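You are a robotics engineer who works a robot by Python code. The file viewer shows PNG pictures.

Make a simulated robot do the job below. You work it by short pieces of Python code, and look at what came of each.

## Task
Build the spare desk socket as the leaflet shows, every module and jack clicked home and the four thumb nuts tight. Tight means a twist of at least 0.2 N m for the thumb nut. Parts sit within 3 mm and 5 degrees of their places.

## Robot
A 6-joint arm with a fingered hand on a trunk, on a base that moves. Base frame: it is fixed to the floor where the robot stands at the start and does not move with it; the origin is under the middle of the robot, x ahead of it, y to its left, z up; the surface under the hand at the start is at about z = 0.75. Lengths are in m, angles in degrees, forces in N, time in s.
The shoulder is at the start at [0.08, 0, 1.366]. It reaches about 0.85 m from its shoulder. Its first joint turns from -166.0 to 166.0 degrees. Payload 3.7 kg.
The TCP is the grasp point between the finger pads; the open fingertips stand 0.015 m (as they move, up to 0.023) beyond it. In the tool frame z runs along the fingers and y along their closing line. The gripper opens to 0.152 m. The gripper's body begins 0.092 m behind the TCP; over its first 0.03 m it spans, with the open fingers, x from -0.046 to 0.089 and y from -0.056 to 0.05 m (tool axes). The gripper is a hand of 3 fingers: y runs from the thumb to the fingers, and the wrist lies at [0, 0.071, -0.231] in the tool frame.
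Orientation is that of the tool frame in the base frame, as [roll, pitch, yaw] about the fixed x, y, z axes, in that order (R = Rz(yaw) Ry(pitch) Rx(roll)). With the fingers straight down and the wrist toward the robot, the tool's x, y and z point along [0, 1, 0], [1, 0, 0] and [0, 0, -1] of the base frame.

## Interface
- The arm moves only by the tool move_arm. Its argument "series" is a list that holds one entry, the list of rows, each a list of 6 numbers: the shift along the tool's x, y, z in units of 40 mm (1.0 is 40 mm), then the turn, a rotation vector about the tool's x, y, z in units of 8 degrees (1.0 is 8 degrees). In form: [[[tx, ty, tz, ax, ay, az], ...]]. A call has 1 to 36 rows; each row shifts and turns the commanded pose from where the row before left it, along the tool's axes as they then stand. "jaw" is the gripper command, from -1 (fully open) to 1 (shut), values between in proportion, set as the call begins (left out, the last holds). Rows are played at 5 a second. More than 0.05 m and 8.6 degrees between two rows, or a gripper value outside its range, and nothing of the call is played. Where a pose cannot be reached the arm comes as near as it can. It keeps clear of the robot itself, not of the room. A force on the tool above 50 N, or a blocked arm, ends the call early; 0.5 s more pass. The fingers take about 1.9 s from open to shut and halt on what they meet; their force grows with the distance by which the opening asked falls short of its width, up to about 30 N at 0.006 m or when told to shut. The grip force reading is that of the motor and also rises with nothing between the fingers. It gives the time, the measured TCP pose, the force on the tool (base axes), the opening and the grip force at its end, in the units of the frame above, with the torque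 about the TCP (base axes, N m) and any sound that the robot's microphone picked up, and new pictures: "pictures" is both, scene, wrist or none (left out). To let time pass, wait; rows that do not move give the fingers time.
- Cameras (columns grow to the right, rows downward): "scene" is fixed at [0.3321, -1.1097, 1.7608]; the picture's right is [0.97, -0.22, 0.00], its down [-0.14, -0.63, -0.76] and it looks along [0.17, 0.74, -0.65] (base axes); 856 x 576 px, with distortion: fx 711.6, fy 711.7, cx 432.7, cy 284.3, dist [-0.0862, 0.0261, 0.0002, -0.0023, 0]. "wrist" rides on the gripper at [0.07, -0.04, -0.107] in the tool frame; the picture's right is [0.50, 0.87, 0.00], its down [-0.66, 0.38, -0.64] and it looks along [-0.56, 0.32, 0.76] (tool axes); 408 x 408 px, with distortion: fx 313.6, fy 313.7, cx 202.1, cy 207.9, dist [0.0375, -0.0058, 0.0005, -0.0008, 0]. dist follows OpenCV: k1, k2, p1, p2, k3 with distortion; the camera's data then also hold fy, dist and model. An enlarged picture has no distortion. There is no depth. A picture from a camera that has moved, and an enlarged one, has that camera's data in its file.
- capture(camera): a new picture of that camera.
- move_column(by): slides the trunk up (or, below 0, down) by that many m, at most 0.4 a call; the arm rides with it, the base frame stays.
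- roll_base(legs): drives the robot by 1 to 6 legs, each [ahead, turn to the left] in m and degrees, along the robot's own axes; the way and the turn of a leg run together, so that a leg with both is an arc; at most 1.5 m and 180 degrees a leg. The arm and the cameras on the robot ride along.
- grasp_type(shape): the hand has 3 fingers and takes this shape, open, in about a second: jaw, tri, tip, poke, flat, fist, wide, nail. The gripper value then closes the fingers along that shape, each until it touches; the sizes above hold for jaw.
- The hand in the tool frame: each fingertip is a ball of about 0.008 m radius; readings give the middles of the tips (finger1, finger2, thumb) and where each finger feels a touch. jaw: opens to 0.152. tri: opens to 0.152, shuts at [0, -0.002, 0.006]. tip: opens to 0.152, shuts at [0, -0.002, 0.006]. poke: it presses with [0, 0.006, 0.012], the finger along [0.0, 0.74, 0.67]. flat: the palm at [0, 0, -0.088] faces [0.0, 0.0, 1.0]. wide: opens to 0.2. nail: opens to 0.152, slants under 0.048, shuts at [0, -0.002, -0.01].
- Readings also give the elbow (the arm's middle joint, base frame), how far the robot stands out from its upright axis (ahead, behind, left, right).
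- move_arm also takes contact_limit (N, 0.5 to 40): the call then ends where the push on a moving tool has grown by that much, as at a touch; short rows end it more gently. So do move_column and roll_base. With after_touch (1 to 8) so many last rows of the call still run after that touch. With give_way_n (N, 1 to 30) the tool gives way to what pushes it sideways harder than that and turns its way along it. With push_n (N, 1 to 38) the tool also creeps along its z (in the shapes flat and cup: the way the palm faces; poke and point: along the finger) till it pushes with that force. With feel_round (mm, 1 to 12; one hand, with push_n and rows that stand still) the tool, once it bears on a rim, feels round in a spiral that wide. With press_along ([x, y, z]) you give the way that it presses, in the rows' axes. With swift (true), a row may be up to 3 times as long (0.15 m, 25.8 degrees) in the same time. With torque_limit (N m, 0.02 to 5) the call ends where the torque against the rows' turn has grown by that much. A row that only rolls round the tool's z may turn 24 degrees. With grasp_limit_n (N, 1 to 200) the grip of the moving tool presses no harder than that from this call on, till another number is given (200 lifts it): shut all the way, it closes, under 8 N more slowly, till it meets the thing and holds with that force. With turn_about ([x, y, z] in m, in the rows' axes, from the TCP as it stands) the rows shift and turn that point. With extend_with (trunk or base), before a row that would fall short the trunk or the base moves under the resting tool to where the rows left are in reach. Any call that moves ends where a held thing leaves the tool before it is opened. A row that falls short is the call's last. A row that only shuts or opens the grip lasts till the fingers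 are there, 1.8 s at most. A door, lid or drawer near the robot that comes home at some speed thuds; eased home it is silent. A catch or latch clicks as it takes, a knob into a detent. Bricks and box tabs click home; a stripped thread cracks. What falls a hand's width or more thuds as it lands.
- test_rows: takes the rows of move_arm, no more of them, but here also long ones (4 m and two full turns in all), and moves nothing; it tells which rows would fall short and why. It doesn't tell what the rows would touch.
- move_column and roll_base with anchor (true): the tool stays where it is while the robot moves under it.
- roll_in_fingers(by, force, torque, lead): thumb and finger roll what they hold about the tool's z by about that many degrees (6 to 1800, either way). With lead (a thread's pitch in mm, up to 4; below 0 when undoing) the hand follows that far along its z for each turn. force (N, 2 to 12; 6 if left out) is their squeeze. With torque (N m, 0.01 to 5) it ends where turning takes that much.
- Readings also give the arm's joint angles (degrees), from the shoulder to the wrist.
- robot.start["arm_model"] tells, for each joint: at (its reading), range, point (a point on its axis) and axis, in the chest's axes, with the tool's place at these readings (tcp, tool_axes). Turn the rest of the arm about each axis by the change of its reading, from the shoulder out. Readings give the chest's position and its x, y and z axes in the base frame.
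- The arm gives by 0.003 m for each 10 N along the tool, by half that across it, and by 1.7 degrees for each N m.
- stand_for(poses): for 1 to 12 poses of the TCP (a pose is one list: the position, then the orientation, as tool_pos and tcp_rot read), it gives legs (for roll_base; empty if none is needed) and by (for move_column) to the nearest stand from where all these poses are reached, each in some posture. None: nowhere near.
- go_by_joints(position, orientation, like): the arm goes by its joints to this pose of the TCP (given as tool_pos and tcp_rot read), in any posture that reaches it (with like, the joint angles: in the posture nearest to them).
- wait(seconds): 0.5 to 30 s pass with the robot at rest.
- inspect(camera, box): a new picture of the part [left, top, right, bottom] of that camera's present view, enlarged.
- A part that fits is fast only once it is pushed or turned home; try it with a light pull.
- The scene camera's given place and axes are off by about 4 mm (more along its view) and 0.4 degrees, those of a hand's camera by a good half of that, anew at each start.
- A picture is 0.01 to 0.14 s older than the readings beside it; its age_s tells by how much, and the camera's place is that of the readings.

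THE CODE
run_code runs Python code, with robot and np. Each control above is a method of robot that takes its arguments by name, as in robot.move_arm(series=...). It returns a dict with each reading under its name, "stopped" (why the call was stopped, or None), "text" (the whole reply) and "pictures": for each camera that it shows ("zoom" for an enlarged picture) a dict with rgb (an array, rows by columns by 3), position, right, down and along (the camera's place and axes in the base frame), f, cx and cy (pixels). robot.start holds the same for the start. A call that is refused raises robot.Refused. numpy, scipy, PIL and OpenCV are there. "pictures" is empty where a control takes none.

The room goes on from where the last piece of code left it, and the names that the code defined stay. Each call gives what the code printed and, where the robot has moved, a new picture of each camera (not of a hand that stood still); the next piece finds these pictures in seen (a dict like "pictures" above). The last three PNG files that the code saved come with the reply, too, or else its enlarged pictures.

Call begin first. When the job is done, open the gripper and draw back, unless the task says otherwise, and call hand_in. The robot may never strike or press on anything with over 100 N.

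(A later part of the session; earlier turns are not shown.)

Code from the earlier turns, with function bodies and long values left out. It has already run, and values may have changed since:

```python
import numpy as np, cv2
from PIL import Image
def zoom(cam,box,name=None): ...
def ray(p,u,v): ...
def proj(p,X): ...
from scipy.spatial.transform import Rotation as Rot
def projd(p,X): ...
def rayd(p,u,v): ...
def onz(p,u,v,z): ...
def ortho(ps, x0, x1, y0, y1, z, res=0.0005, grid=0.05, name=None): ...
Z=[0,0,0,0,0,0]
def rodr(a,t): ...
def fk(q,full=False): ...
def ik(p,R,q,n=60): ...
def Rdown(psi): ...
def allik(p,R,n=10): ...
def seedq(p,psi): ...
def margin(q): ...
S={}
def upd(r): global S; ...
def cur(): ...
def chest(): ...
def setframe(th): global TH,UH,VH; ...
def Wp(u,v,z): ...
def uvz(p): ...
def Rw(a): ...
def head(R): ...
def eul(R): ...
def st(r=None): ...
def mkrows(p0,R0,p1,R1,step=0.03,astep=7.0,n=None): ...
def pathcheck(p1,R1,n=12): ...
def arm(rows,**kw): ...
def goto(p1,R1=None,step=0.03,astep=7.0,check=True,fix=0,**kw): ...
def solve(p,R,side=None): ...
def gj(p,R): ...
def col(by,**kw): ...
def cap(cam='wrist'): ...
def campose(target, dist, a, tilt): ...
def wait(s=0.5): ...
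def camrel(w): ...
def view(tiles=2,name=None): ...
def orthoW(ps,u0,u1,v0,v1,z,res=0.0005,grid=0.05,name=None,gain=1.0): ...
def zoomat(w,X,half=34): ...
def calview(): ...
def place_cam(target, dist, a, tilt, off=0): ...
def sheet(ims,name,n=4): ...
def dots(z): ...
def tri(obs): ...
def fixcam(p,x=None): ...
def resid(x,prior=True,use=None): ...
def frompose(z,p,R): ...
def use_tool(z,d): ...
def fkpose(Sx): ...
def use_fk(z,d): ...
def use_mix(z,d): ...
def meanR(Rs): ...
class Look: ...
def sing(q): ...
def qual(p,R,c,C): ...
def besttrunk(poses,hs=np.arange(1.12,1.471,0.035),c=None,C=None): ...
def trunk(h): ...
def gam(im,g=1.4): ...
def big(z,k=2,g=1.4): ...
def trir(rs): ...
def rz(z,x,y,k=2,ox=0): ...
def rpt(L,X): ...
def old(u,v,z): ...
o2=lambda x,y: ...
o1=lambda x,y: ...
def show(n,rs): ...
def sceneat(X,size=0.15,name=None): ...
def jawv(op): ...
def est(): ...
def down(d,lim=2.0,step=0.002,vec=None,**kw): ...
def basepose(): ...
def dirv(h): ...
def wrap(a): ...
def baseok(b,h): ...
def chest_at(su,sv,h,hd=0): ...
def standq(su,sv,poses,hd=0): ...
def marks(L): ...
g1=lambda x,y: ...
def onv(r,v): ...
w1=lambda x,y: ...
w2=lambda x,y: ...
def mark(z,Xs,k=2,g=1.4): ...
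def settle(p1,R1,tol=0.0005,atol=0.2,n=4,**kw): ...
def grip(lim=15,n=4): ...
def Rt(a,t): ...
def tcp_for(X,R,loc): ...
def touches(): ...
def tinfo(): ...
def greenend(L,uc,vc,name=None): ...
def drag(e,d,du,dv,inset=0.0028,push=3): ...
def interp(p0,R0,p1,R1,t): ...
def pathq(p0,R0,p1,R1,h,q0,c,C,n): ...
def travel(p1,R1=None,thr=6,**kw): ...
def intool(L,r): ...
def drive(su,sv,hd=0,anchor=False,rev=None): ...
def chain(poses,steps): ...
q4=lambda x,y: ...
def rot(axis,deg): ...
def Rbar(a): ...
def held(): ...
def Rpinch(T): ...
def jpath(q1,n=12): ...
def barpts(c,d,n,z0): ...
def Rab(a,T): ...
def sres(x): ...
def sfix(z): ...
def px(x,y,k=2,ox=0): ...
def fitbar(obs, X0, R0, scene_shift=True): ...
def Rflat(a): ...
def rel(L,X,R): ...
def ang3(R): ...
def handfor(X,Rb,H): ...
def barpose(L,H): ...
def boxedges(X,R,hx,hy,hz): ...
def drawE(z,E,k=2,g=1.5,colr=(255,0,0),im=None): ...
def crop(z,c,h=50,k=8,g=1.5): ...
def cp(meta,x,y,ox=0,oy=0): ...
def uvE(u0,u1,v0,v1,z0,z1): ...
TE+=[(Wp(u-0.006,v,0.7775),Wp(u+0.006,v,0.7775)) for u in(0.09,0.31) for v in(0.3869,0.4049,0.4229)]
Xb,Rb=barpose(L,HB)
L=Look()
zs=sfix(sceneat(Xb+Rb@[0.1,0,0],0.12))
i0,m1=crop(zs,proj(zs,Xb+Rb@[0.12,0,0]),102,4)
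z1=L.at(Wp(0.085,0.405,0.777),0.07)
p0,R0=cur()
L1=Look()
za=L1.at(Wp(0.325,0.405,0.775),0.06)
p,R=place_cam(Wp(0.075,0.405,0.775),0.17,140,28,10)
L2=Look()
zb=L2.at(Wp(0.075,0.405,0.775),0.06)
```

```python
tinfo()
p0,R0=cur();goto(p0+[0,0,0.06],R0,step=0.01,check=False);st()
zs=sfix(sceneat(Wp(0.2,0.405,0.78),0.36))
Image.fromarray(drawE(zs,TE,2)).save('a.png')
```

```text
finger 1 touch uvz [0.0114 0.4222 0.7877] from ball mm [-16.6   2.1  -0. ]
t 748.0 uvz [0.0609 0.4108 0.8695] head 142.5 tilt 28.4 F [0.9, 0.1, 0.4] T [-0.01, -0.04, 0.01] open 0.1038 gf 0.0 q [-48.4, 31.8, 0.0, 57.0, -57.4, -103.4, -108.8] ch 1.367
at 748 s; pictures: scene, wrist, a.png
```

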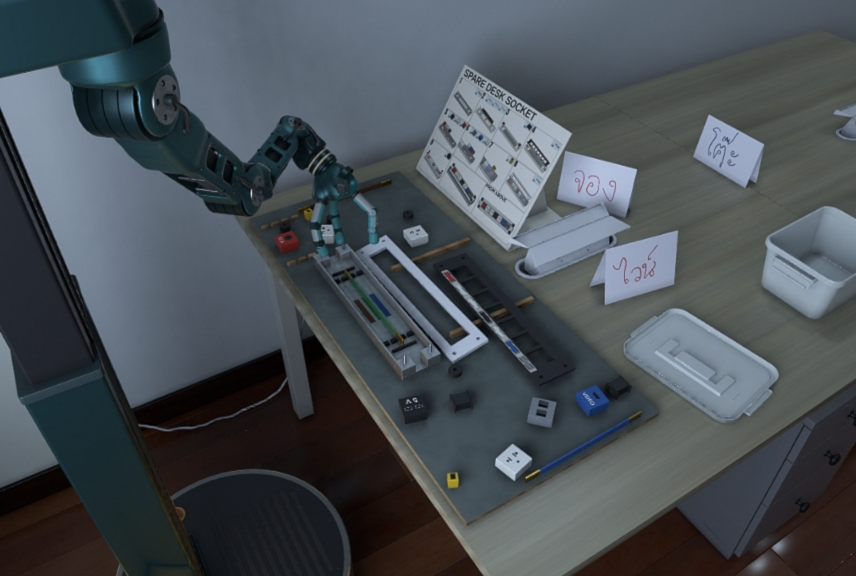

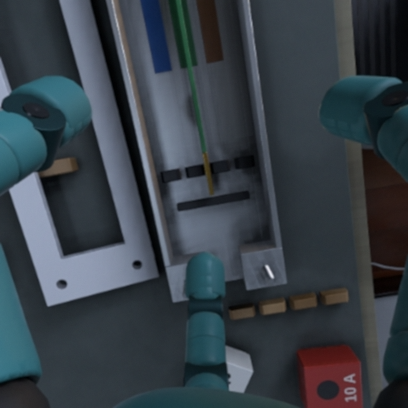

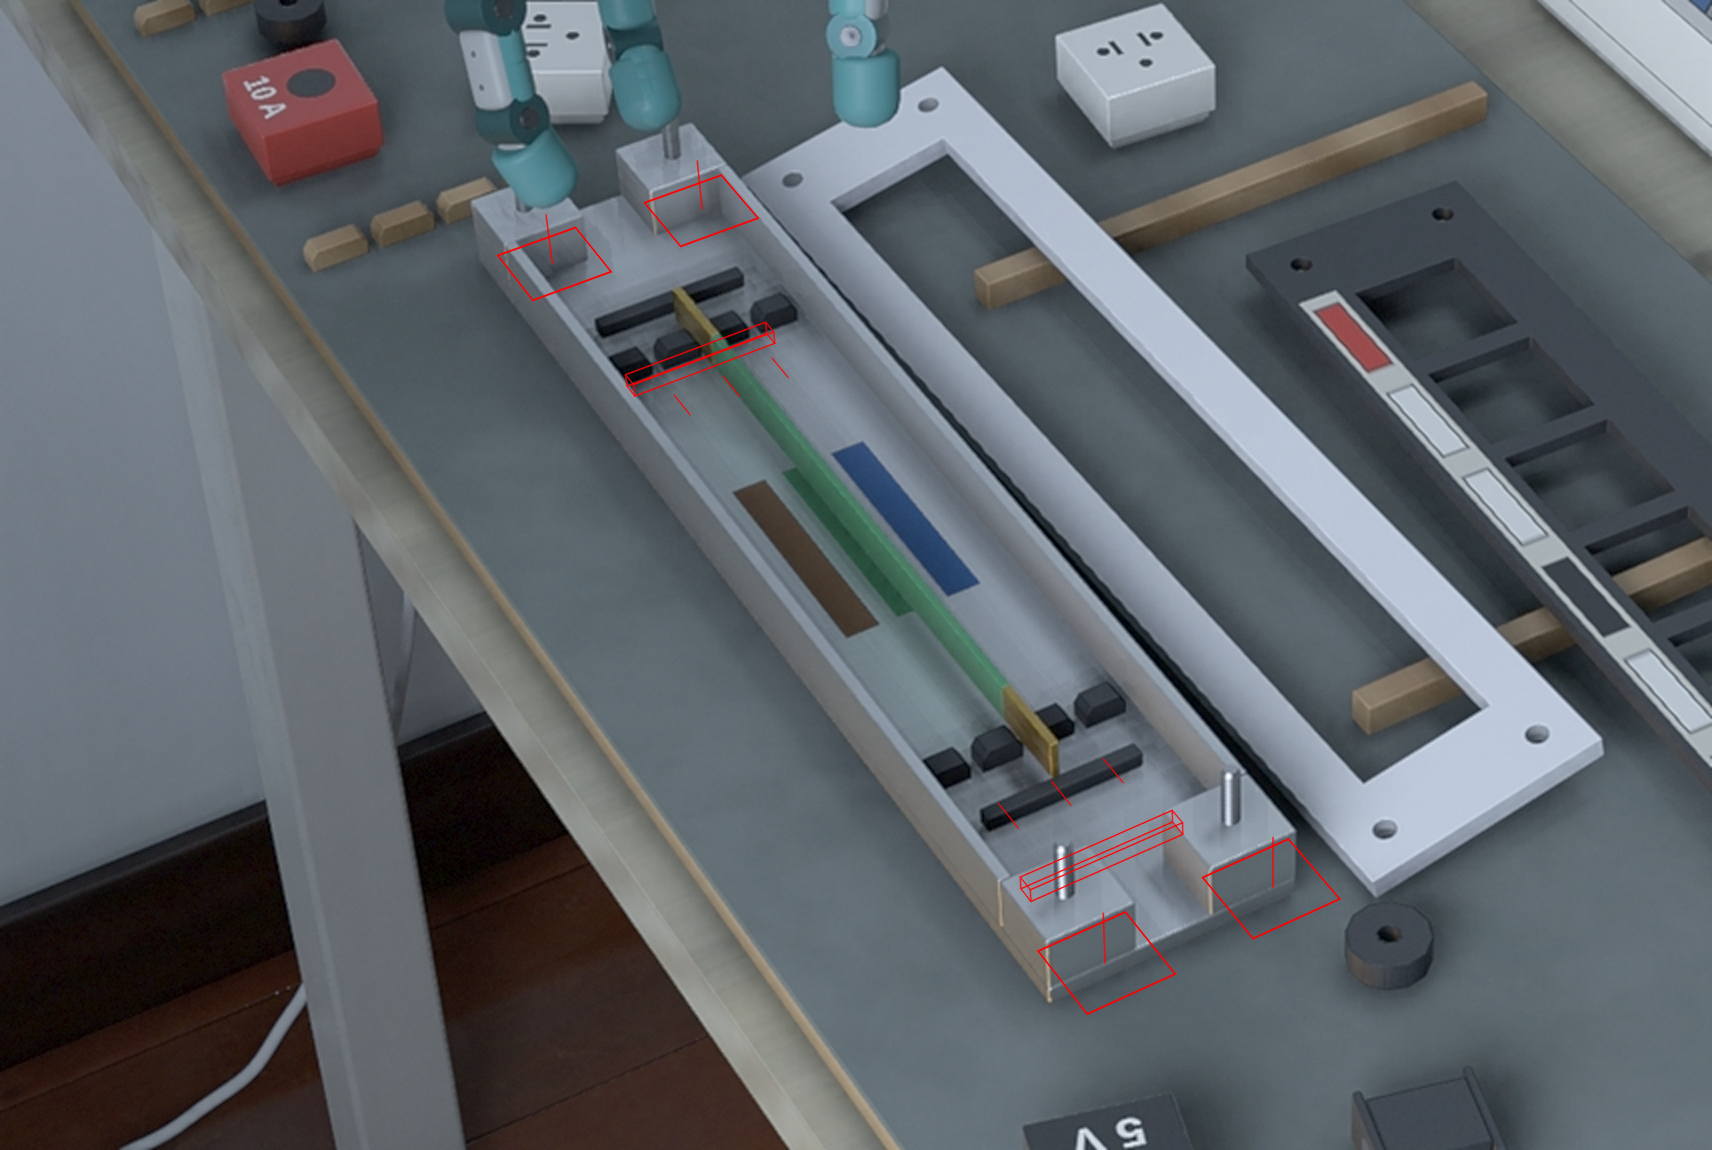

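```python
TRAY={'c':np.array([0.172,0.4035]),'a':0.0}
def rot2(a): a=np.radians(a);return np.array([[np.cos(a),-np.sin(a)],[np.sin(a),np.cos(a)]])
def Tuv(a,b): return TRAY['c']+rot2(TRAY['a'])@[a,b]
def Tp(a,b,z): return Wp(*Tuv(a,b),z)
def toT(X):
    w=uvz(X);return np.r_[rot2(-TRAY['a'])@(w[:2]-TRAY['c']),w[2]]
# loose things: u,v,angle,half u,half v,top z
OB={'mat':(0.2,0.516,0,0.48,0.209,0.7605),'table':(0.2,0.9,0,2,0.61,0.75),
'brown':(-0.235,0.55,0,0.002,0.13,0.7745),'bluebar':(0.668,0.555,0,0.002,0.13,0.7745),
'grom1':(0.478,0.427,-15,0.016,0.018,0.782),'grom2':(0.601,0.690,0,0.016,0.018,0.782),
'carrier':(0.325,0.617,-2,0.2,0.042,0.784),'cover':(0.19,0.51,0,0.2,0.045,0.782),
'red':(-0.125,0.345,0,0.0215,0.0215,0.786),'white1':(-0.107,0.43,30,0.0215,0.0215,0.786),'white2':(0.013,0.607,0,0.0215,0.0215,0.786),
'black':(0.449,0.343,-15,0.0215,0.0215,0.786),'white3':(0.634,0.4285,13,0.0215,0.0215,0.786),'blue':(0.6025,0.627,-6,0.0215,0.0215,0.786),'grey':(0.575,0.533,-48,0.0215,0.0215,0.786),
'jack1':(-0.20,0.435,0,0.009,0.009,0.785),'jack2':(0.607,0.3255,0,0.009,0.009,0.785),
'nut1':(-0.19,0.365,0,0.012,0.012,0.773),'nut2':(-0.16,0.475,0,0.012,0.012,0.773),'nut3':(-0.078,0.645,0,0.012,0.012,0.773),'nut4':(0.408,0.458,0,0.012,0.012,0.773),
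'rack1':(-0.22,0.365,0,0.005,0.045,0.769),'rack2':(-0.058,0.365,0,0.005,0.045,0.769),
'bat1':(0.078,0.6,0,0.006,0.105,0.772),'bat2':(0.32,0.6,0,0.006,0.105,0.772),
'leaflet':(-0.05,0.85,0,0.22,0.078,1.05),'flaps':(0.225,0.9,0,0.055,0.151,0.822),'card':(0.375,0.92,0,0.04,0.08,0.89),'lid':(0.65,0.9,0,0.15,0.13,0.78)}
# things in the tray's frame
TB={'t_floor':(0,0,0,0.1995,0.042,0.7695),'t_near':(0,-0.04,0,0.1995,0.002,0.789),'t_far':(0,0.04,0,0.1995,0.002,0.789),
't_combL':(-0.11,0,0,0.004,0.034,0.7775),'t_combR':(0.11,0,0,0.004,0.034,0.7775),'t_stopL':(-0.1345,0,0,0.003,0.027,0.7745),'t_stopR':(0.1345,0,0,0.003,0.027,0.7745),
'green':(0,0,0,0.13,0.0015,0.7865)}
for s1,n1 in((-1,'L'),(1,'R')):
    for s2,n2 in((-1,'n'),(1,'f')):
        TB['t_block'+n1+n2]=(s1*0.1855,s2*0.0275,0,0.014,0.0145,0.789);TB['stud'+n1+n2]=(s1*0.18575,s2*0.028,0,0.003,0.003,0.810)
def allob():
    o=dict(OB)
    for n,(a,b,an,ha,hb,z) in TB.items(): o[n]=(*Tuv(a,b),an+TRAY['a'],ha,hb,z)
    return o
FD=[np.array([np.sin(np.radians(60)),0.5,0]),np.array([-np.sin(np.radians(60)),0.5,0]),np.array([0,-1.,0])]
def handpts(op=None):
    P=[]
    for i,d in enumerate(FD):
        r=(np.linalg.norm(np.array(S['fingertips'][i])[:2]) if op is None else op/2+0.008)
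        zt=S['fingertips'][i][2] if op is None else 0.006
        ch=[(r,zt,0.0093),(r+0.012,-0.018,0.0105),(max(0.053,r+0.008),-0.047,0.012),(0.038,-0.092,0.013)]
        for (r0,z0,q0),(r1,z1,q1) in zip(ch[:-1],ch[1:]):
            for t in np.linspace(0,1,6)[:-1]: P.append(np.r_[d*(r0+(r1-r0)*t)+[0,0,z0+(z1-z0)*t],q0+(q1-q0)*t])
    P+=[[0,0,-0.135,0.05],[0.07,-0.04,-0.115,0.025],[0,0.071,-0.231,0.06]]
    return np.array(P)
def clear(p,R,op=None,ign=()):
    H=handpts(op);W=p+H[:,:3]@R.T;U=np.c_[W@UH,W@VH];out={}
    for n,(u,v,an,hu,hv,z) in allob().items():
        if any(n.startswith(i) for i in ign): continue
        l=(U-[u,v])@rot2(an);d=np.c_[abs(l[:,0])-hu,abs(l[:,1])-hv,W[:,2]-z]
        out[n]=float((np.linalg.norm(np.maximum(d,0),axis=1)+np.minimum(d.max(1),0)-H[:,3]).min())
    return out
def near(p,R,op=None,ign=(),k=4):
    o=clear(p,R,op,ign);return [(n,round(o[n]*1000,1)) for n in sorted(o,key=o.get)[:k]]
def pathclear(p0,R0,p1,R1,op=None,ign=()):
    n=int(max(np.linalg.norm(p1-p0)/0.008,np.degrees(Rot.from_matrix(R0.T@R1).magnitude())/5))+2;best=(9,None,0)
    for t in np.linspace(0,1,n)[1:]:
        o=clear(*interp(p0,R0,p1,R1,t),op,ign);m=min(o,key=o.get)
        if o[m]<best[0]:best=(o[m],m,t)
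    return best
def go(p1,R1=None,mar=0.012,ign=(),op=None,**kw):
    p0,R0=cur();R1=R0 if R1 is None else R1;p1=np.asarray(p1,float)
    c0=min(clear(p0,R0,op,ign).values());b=pathclear(p0,R0,p1,R1,op,ign)
    assert b[0]>=min(mar,c0-0.0005),('too near',b)
    r=travel(p1,R1,**kw);assert not r['stopped'],r['stopped']
    return r
print(near(*cur()), near(Wp(0.3109,0.4125,0.8137),place_cam(Wp(0.325,0.405,0.775),0.17,125,28,10)[1]))
L=Look();o=L.ortho(-0.06,0.2,0.33,0.48,0.789,0.00025,'a.png',0.01)
```

```text
[('studLf', 25.8), ('t_blockLf', 39.1), ('t_far', 42.4), ('studLn', 44.8)] [('t_far', -7.4), ('t_floor', 1.8), ('t_combR', 3.4), ('studRf', 8.2)]
at 749 s; pictures: scene, wrist, a.png
```

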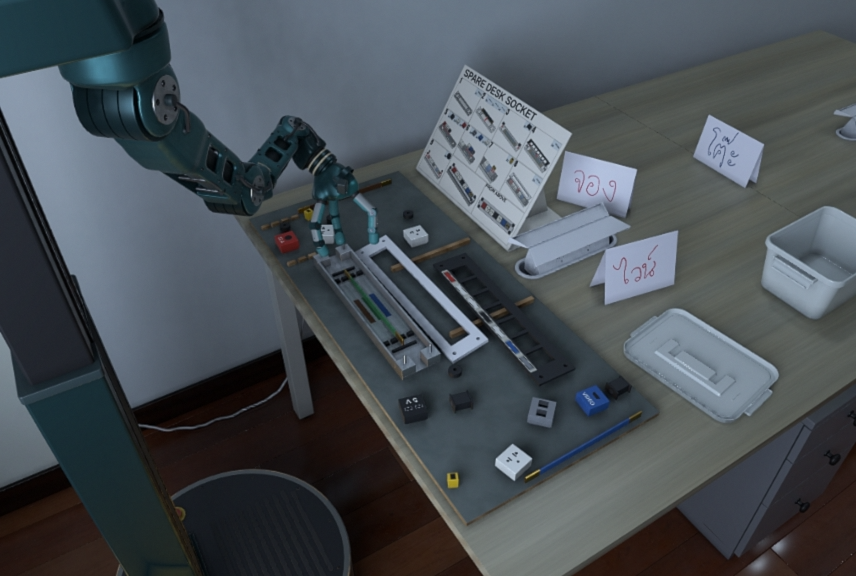

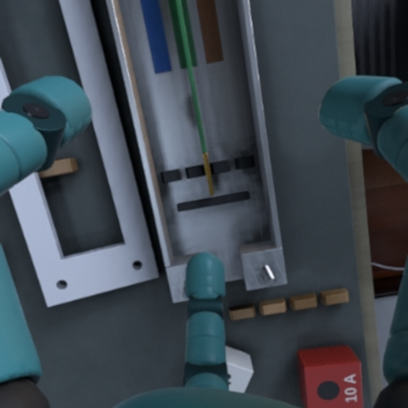

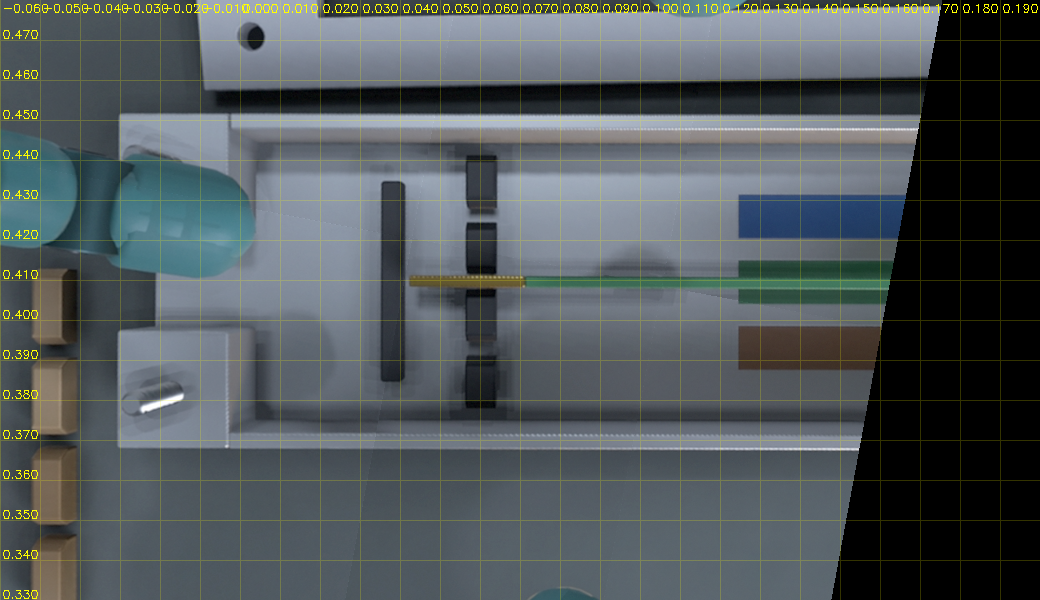

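```python
TRAY['c']=np.array([0.1695,0.408])
p,R=place_cam(Tp(0.15,0,0.775),0.23,125,28,10);print(uvz(p),near(p,R))
go(p,R);L1=Look();st()
o=L1.ortho(0.16,0.44,0.33,0.48,0.789,0.00025,'a.png',0.01)
```

```text
[0.3078981  0.41433581 0.87256349] [('t_far', 42.3), ('green', 49.6), ('t_combR', 54.0), ('cover', 55.3)]
t 751.3 uvz [0.3073 0.4143 0.8713] head 128.1 tilt 27.8 F [-0.2, -0.24, 0.22] T [-0.01, -0.01, 0.02] open 0.1038 gf 0.0 q [-16.7, 13.4, 0.0, 87.7, -58.3, -95.1, -128.3] ch 1.368
at 751 s; pictures: scene, wrist, a.png
```

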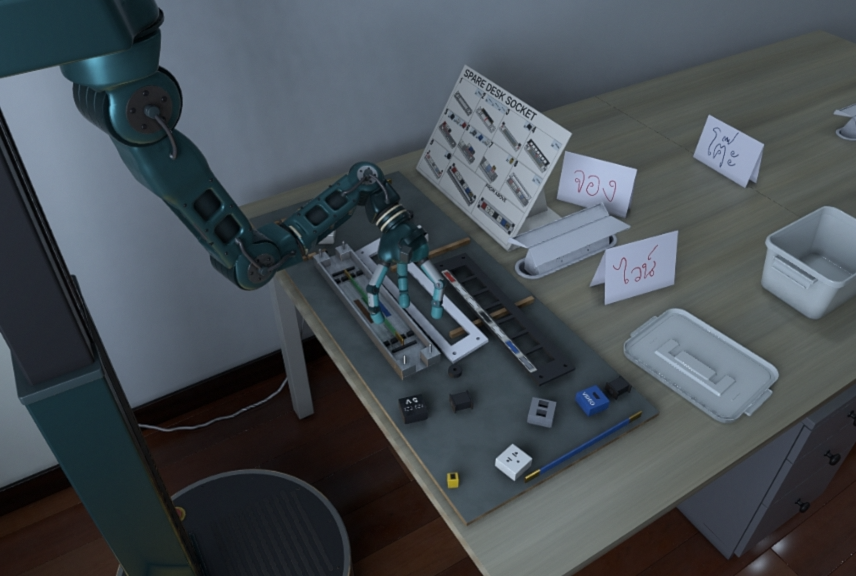

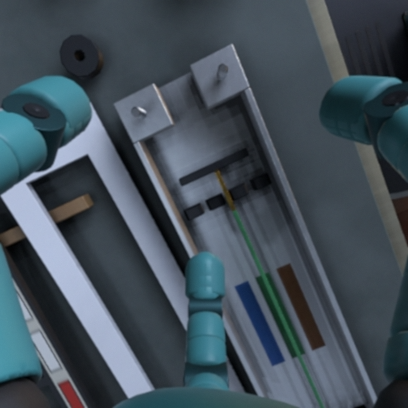

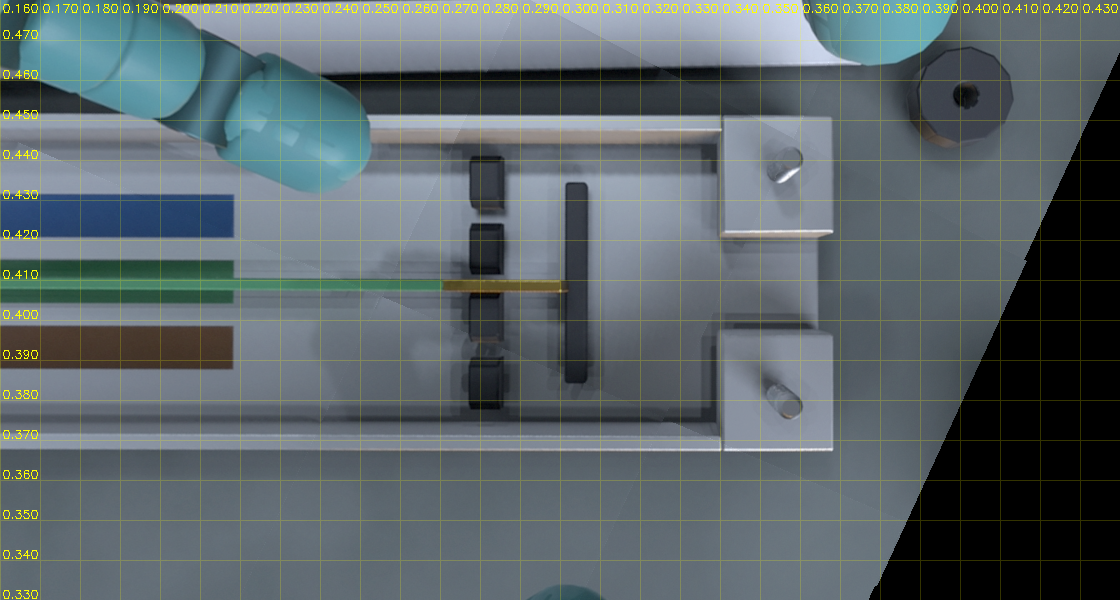

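```python
TRAY['c']=np.array([0.169,0.4094]);TRAY['a']=-0.1
OB['nut4']=(0.4015,0.456,0,0.012,0.012,0.773)
def ballpose(X,R,i,op): return np.asarray(X)-R@(FD[i]*(op/2+0.008)+[0,0,0.006])
for h in(90,100,110,120):
  for op in(0.02,0.11,0.13,0.15):
    R=Rw(h);p=ballpose(Tp(0.143,0,0.7865),R,2,op)
    print(h,op,np.round(uvz(p),3),near(p,R,op,ign=['green'],k=3),besttrunk([(p,R)])[1][-4:])
```

```text
90 0.02 [0.294 0.409 0.792] [('t_combR', -0.1), ('t_stopR', 3.9), ('t_floor', 7.7)] [18.0, 24.0, 30.0, 37.0]
90 0.11 [0.249 0.409 0.792] [('cover', -4.6), ('t_far', 3.1), ('t_near', 3.4)] [14.0, 20.0, 27.0, 34.0]
90 0.13 [0.239 0.409 0.792] [('cover', -4.8), ('t_stopR', 3.9), ('t_floor', 7.7)] [13.0, 19.0, 26.0, 34.0]
90 0.15 [0.229 0.409 0.792] [('cover', -4.8), ('t_stopR', 3.9), ('t_floor', 7.7)] [12.0, 18.0, 25.0, 33.0]
100 0.02 [0.294 0.406 0.792] [('t_combR', -0.3), ('t_stopR', 3.9), ('t_near', 5.4)] [24.0, 30.0, 36.0, 42.0]
100 0.11 [0.25  0.398 0.792] [('t_far', -8.4), ('t_stopR', 3.9), ('t_floor', 7.7)] [19.0, 25.0, 31.0, 38.0]
100 0.13 [0.24  0.396 0.792] [('t_far', -8.3), ('t_stopR', 3.9), ('cover', 4.1)] [18.0, 24.0, 30.0, 37.0]
100 0.15 [0.23  0.395 0.792] [('t_far', -2.4), ('cover', -1.2), ('t_stopR', 3.9)] [17.0, 23.0, 29.0, 36.0]
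110 0.02 [0.295 0.403 0.792] [('t_combR', -0.3), ('t_near', 2.0), ('t_stopR', 3.9)] [30.0, 36.0, 42.0, 46.0]
110 0.11 [0.253 0.388 0.792] [('t_stopR', 3.9), ('t_floor', 7.7), ('t_far', 7.9)] [25.0, 30.0, 37.0, 43.0]
110 0.13 [0.243 0.384 0.792] [('t_stopR', 3.9), ('t_far', 5.2), ('t_floor', 7.7)] [23.0, 29.0, 35.0, 42.0]
110 0.15 [0.234 0.381 0.792] [('t_far', 2.4), ('t_stopR', 3.9), ('t_floor', 7.7)] [22.0, 28.0, 34.0, 41.0]
120 0.02 [0.296 0.4   0.792] [('t_near', -0.7), ('t_combR', -0.3), ('t_stopR', 3.4)] [36.0, 42.0, 48.0, 48.0]
120 0.11 [0.257 0.378 0.792] [('t_stopR', 3.9), ('t_floor', 7.7), ('mat', 16.7)] [31.0, 37.0, 43.0, 49.0]
120 0.13 [0.249 0.373 0.792] [('t_stopR', 3.9), ('t_floor', 7.7), ('mat', 16.7)] [30.0, 36.0, 42.0, 48.0]
120 0.15 [0.24  0.368 0.792] [('t_stopR', 3.9), ('t_floor', 7.7), ('mat', 16.7)] [28.0, 34.0, 41.0, 47.0]
at 751 s; pictures: none, as the robot has not moved
```

```python
op=0.104;R=Rt(110,15);p=ballpose(Tp(0.146,-0.0005,0.7875),R,2,op)
print(uvz(p),near(p,R,op),besttrunk([(p,R)]))
go(p+[0,0,0.05],R);go(p+[0,0,0.012],R,mar=0.003,step=0.015)
L=settle(p,R,n=3,contact_limit=2);st();print(np.round(toT(L.p+L.R@S['fingertips'][2]),4))
def rightend(name=None):
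    zs=sfix(sceneat(Tp(0.11,0,0.777),0.12));i0,m1=crop(zs,proj(zs,Tp(0.12,0,0.7755)),102,4)
    if name: Image.fromarray(i0).save(name)
    return i0
sheet([rightend(),big(L.at(Tp(0.13,0,0.78),0.06))],'a.png',2)
```

```text
[0.26199776 0.38935435 0.8088247 ] [('t_stopR', 6.2), ('green', 6.7), ('t_floor', 8.7), ('t_blockRf', 10.6)] (np.float64(1.4699999999999993), [-1.0, -1.0, -1.0, -1.0, 2.0, 9.0, 15.0, 22.0, 29.0, 36.0, 44.0])
settle 2 err uvz mm [-0.8 -0.1 -0.1] rot [-0.07  0.15 -0.2 ]
t 756.9 uvz [0.2631 0.3886 0.8089] head 110.1 tilt 14.9 F [-0.22, 0.0, -0.14] T [0.0, 0.02, 0.01] open 0.1038 gf 0.1 q [-1.7, 5.6, 0.0, 96.1, -23.6, -92.3, -113.0] ch 1.368 
[ 1.460e-01 -2.000e-04  7.883e-01]
at 757 s; pictures: scene, wrist, a.png
```

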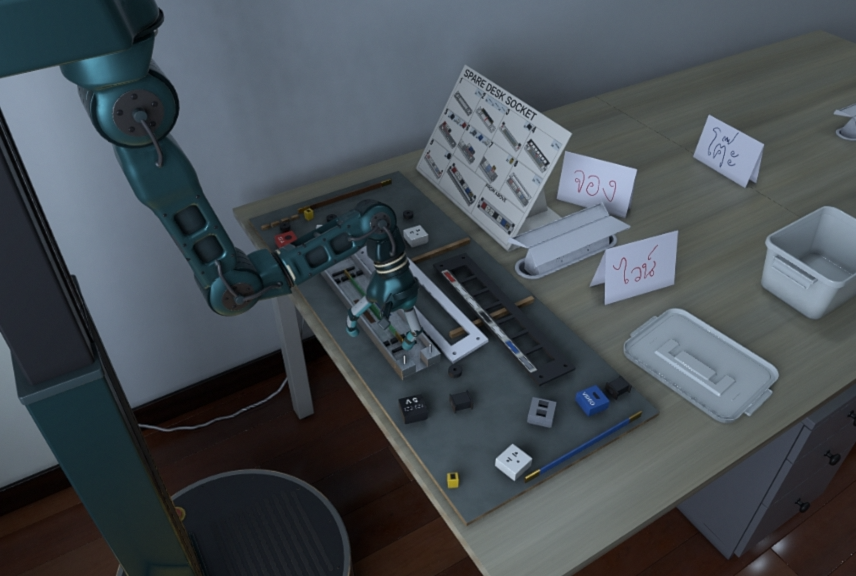

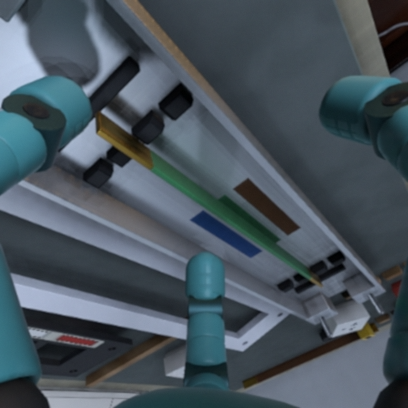

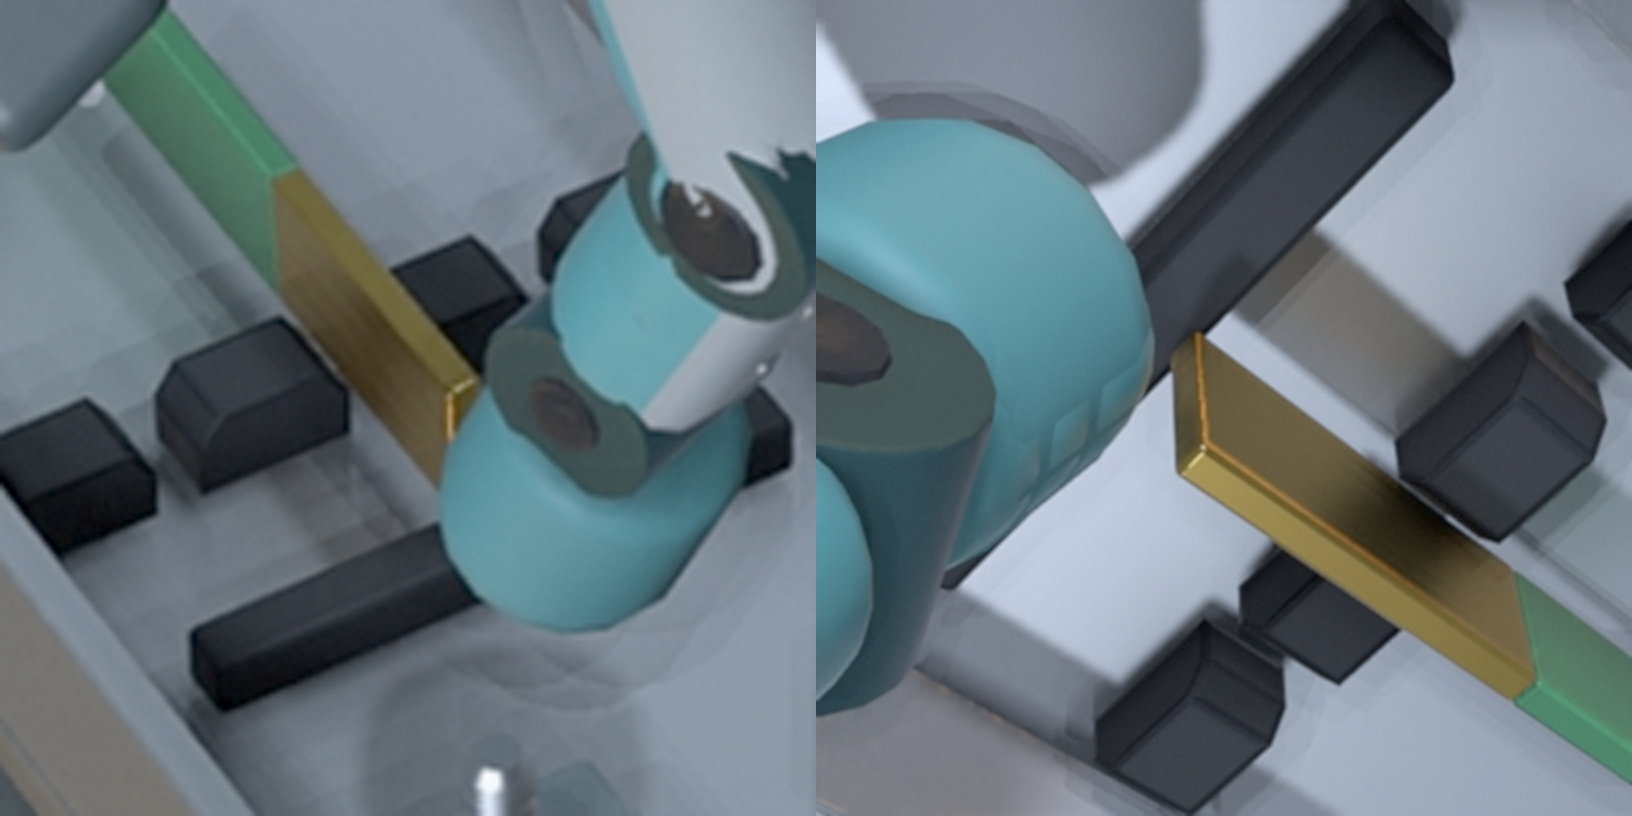

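```python
p0,R0=L.p,L.R
arm(mkrows(p0,R0,p0-UH*0.0085-[0,0,0.0015],R0,n=9)+[Z],contact_limit=1.2);st();tinfo()
L=Look();print(np.round(toT(L.p+L.R@S['fingertips'][2]),4))
sheet([rightend(),big(L.at(Tp(0.13,0,0.78),0.06))],'a.png',2)
```

```text
t 759.1 uvz [0.2547 0.3891 0.8071] head 110.1 tilt 14.9 F [0.6, -0.1, 0.2] T [0.0, -0.02, 0.0] open 0.1038 gf 0.1 q [-3.1, 5.7, 0.0, 95.5, -23.8, -92.4, -111.5] ch 1.368 
[1.372e-01 6.000e-04 7.866e-01]
at 760 s; pictures: scene, wrist, a.png
```

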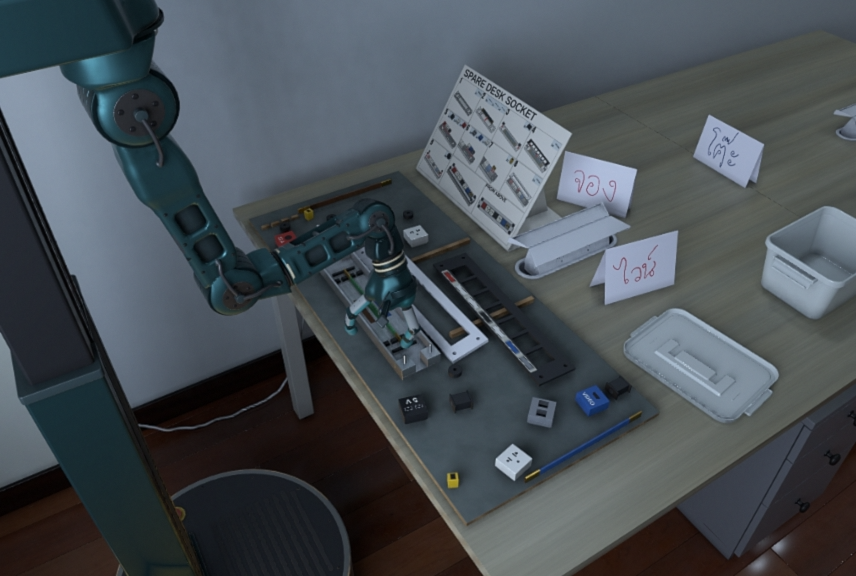

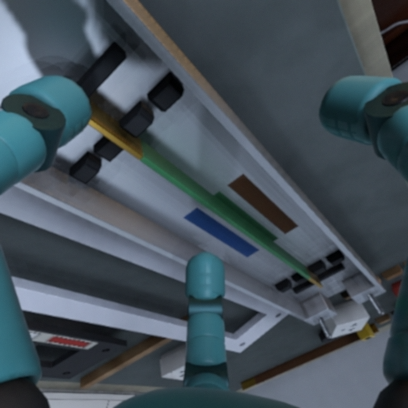

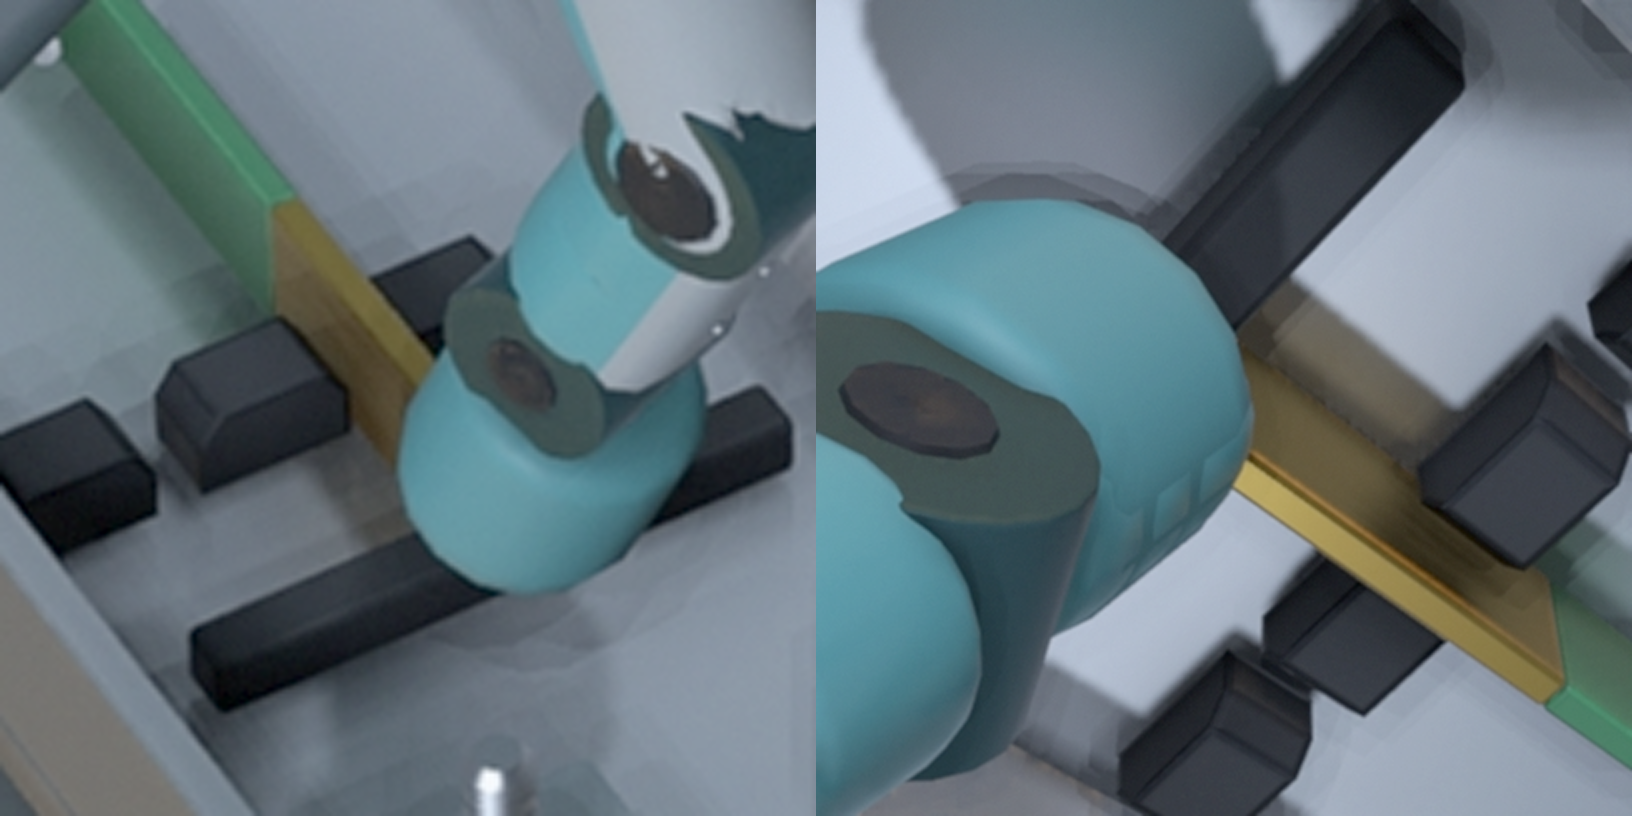

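```python
p0,R0=cur();goto(p0+UH*0.004+[0,0,0.004],R0,step=0.004);go(p0+UH*0.004+[0,0,0.09],R0,step=0.02);st()
TB['green']=(0,0,0,0.13,0.0015,0.7835)
L=Look()
sheet([rightend(),big(L.at(Tp(0.12,0,0.78),0.06))],'a.png',2)
poses=[(Wp(-0.235,0.55,0.778),Rw(-90)),(Wp(-0.235,0.55,0.88),Rw(-90)),(Tp(0,-0.02,0.795),Rw(180)),(Tp(0,-0.02,0.88),Rw(180))]
for su,sv in[(0.05,0.05),(0.03,0.12),(0.0,0.1),(0.0,0.15),(-0.03,0.12),(0.05,0.15)]:
    print(su,sv,baseok(np.array([su,sv-0.08]),0),standq(su,sv,poses))
```

```text
t 764.2 uvz [0.2605 0.3893 0.8981] head 110.2 tilt 14.8 F [-0.3, -0.9, 0.0] T [-0.01, 0.0, -0.01] open 0.1038 gf 0.0 q [-2.0, 5.3, 0.0, 93.4, -23.6, -89.7, -111.5] ch 1.470 
0.05 0.05 True (np.float64(1.2599999999999998), [-1.0, -1.0, -1.0, 5.0, 7.0, -1.0, -1.0, -1.0, -1.0, -1.0, -1.0])
0.03 0.12 True (np.float64(1.3649999999999995), [-1.0, -1.0, -1.0, -1.0, 8.0, 12.0, 17.0, 23.0, -1.0, -1.0, -1.0])
0.0 0.1 True (np.float64(1.3299999999999996), [-1.0, -1.0, -1.0, 1.0, 9.0, 16.0, 22.0, 19.0, -1.0, -1.0, -1.0])
0.0 0.15 True (np.float64(1.3999999999999995), [-1.0, -1.0, -1.0, -1.0, 5.0, 11.0, 17.0, 22.0, 29.0, 0.0, -1.0])
-0.03 0.12 True (np.float64(1.3649999999999995), [-1.0, -1.0, -1.0, -1.0, 7.0, 14.0, 19.0, 25.0, 19.0, -1.0, -1.0])
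0.05 0.15 True (np.float64(1.3649999999999995), [-1.0, -1.0, -1.0, -1.0, 1.0, 6.0, 11.0, 17.0, 17.0, -1.0, -1.0])
at 765 s; pictures: scene, wrist, a.png
```

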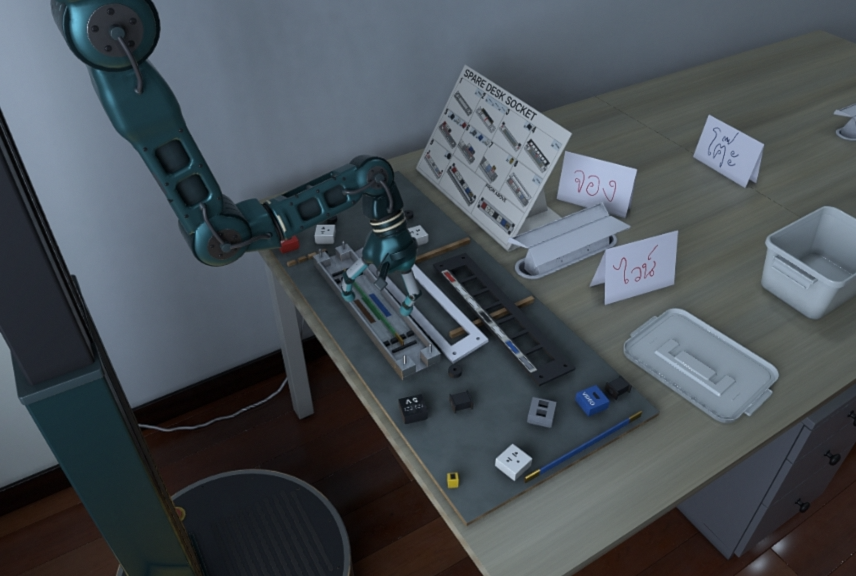

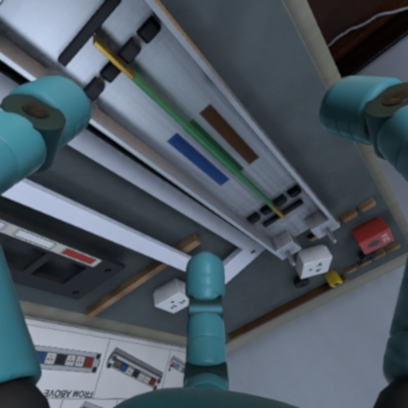

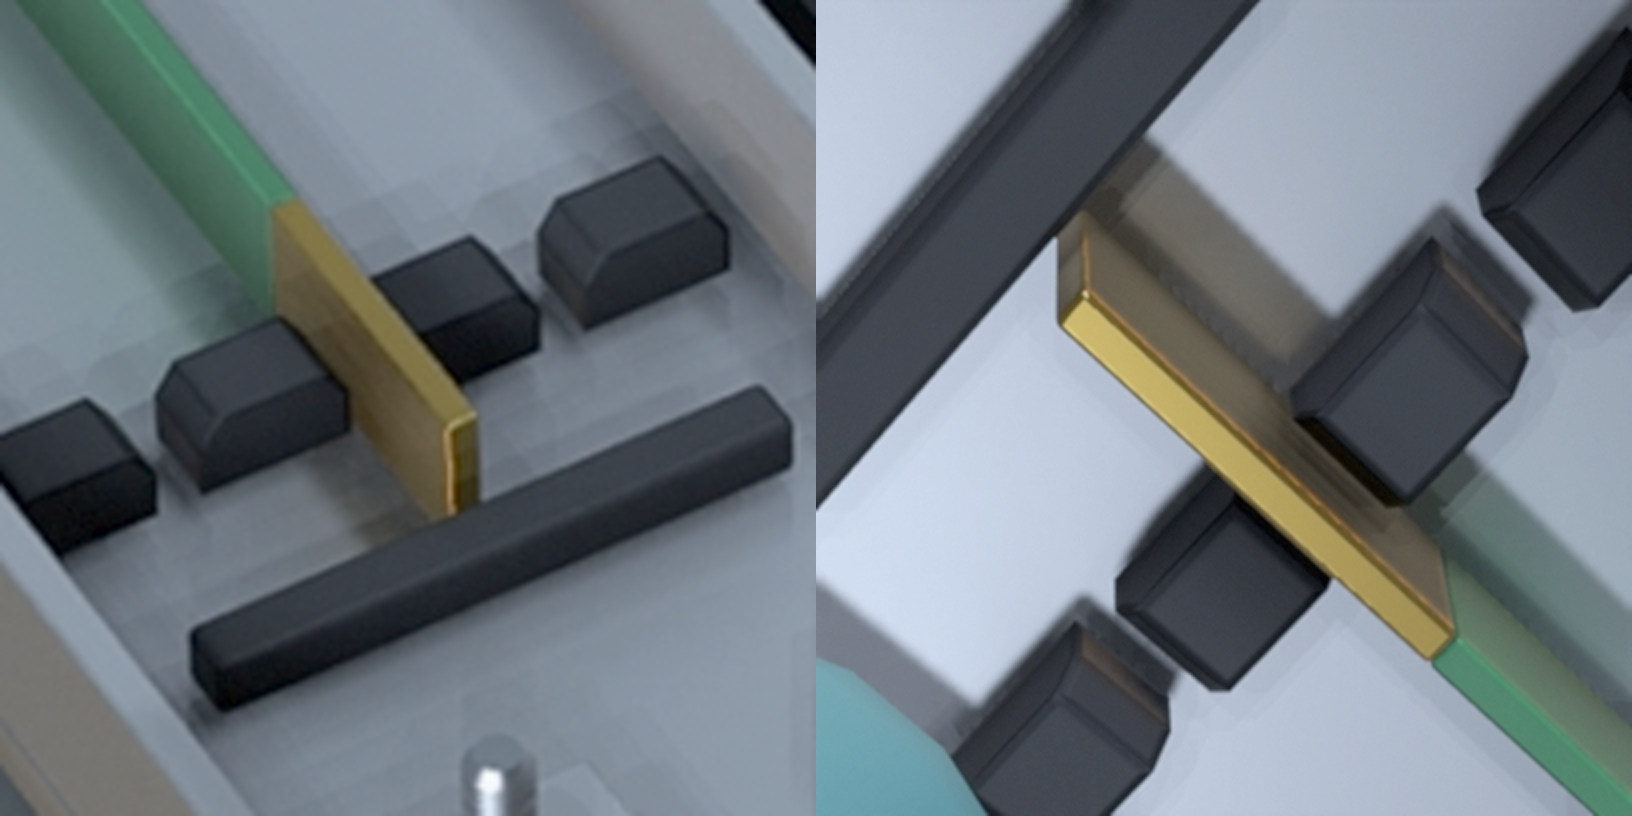

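```python
go(Wp(0.40,0.36,1.0),Rw(110));st()
p,R=Wp(0.45,0.33,1.0),Rw(-165);print(solve(p,R))
gj(p,R);st()
drive(0.0,0.14,rev=False);st()
```

```text
t 766.4 uvz [0.4009 0.3586 1.0003] head 110.3 tilt 0.5 F [0.1, -0.4, -0.3] T [0.0, 0.02, -0.01] open 0.1038 gf 0.1 q [14.8, 2.0, 0.0, 118.1, -30.7, -93.2, -135.7] ch 1.470 
(np.float64(18.85228298598153), array([ 44.17217703,   3.0676711 ,   0.        , 116.69441878,
        34.33489532, -96.14771701, 130.3979108 ]))
t 772.1 uvz [0.4504 0.3302 0.9995] head -165.0 tilt 0.2 F [-1.1, -0.5, 0.2] T [-0.02, 0.01, -0.01] open 0.1038 gf 0.1 q [44.2, 3.0, 0.0, 116.7, 34.3, -96.1, 130.2] ch 1.470 
legs [[0.0, 72.712], [0.267, 0.0], [0.0, -71.162]] shoulder [-0.008  0.138] hd 2.3 None
t 780.3 uvz [0.1697 0.4266 1.0004] head -161.1 tilt 0.1 F [0.4, -0.4, -0.4] T [-0.01, -0.01, 0.01] open 0.1038 gf 0.1 q [44.3, 2.9, 0.0, 116.7, 34.4, -96.2, 130.1] ch 1.471
at 780 s; pictures: scene, wrist
```

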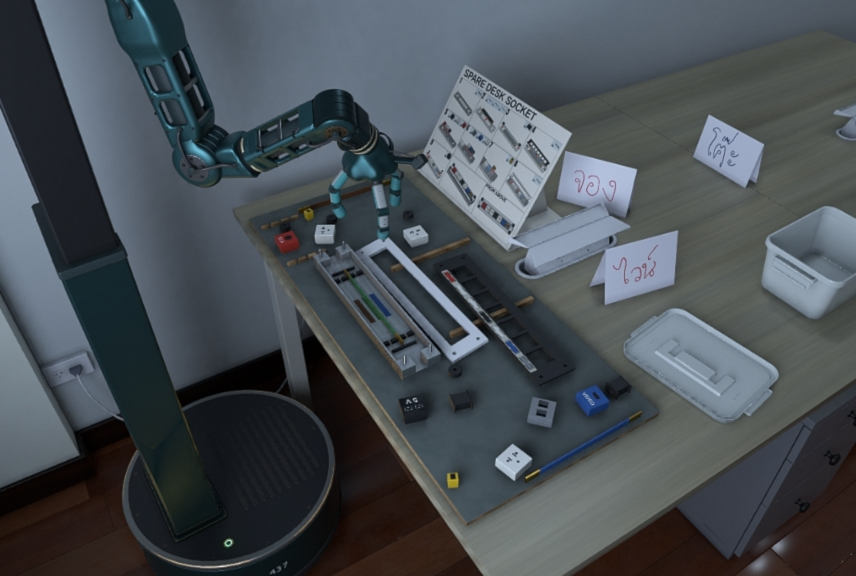

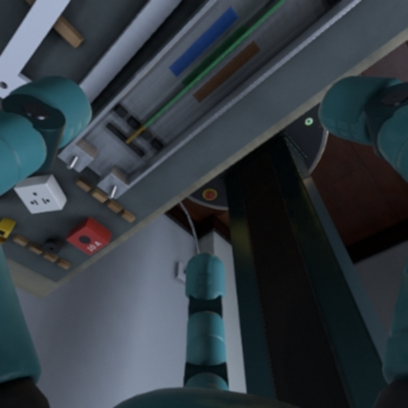

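```python
p,R=place_cam(Wp(-0.215,0.55,0.77),0.30,-90,22,8);print(uvz(p),near(p,R),besttrunk([(p,R)]))
go(Wp(0.0,0.48,0.97),Rw(-120));go(p,R);L1=Look();st()
o=L1.ortho(-0.30,-0.10,0.38,0.72,0.7745,0.0003,'a.png',0.02)
```

```text
[-0.2244079   0.56429538  0.93611848] [('brown', 129.2), ('nut2', 132.1), ('jack1', 134.8), ('mat', 138.6)] (np.float64(1.4699999999999993), [-1.0, 3.0, 7.0, 11.0, 16.0, 21.0, 26.0, 31.0, 36.0, 42.0, 47.0])
t 785.0 uvz [-0.2251  0.5631  0.9373] head -88.3 tilt 22.2 F [0.08, 0.15, 0.16] T [0.03, -0.01, 0.02] open 0.1038 gf 0.0 q [-14.1, 11.6, 0.0, 84.9, 47.0, -68.2, 92.6] ch 1.471
at 785 s; pictures: scene, wrist, a.png
```

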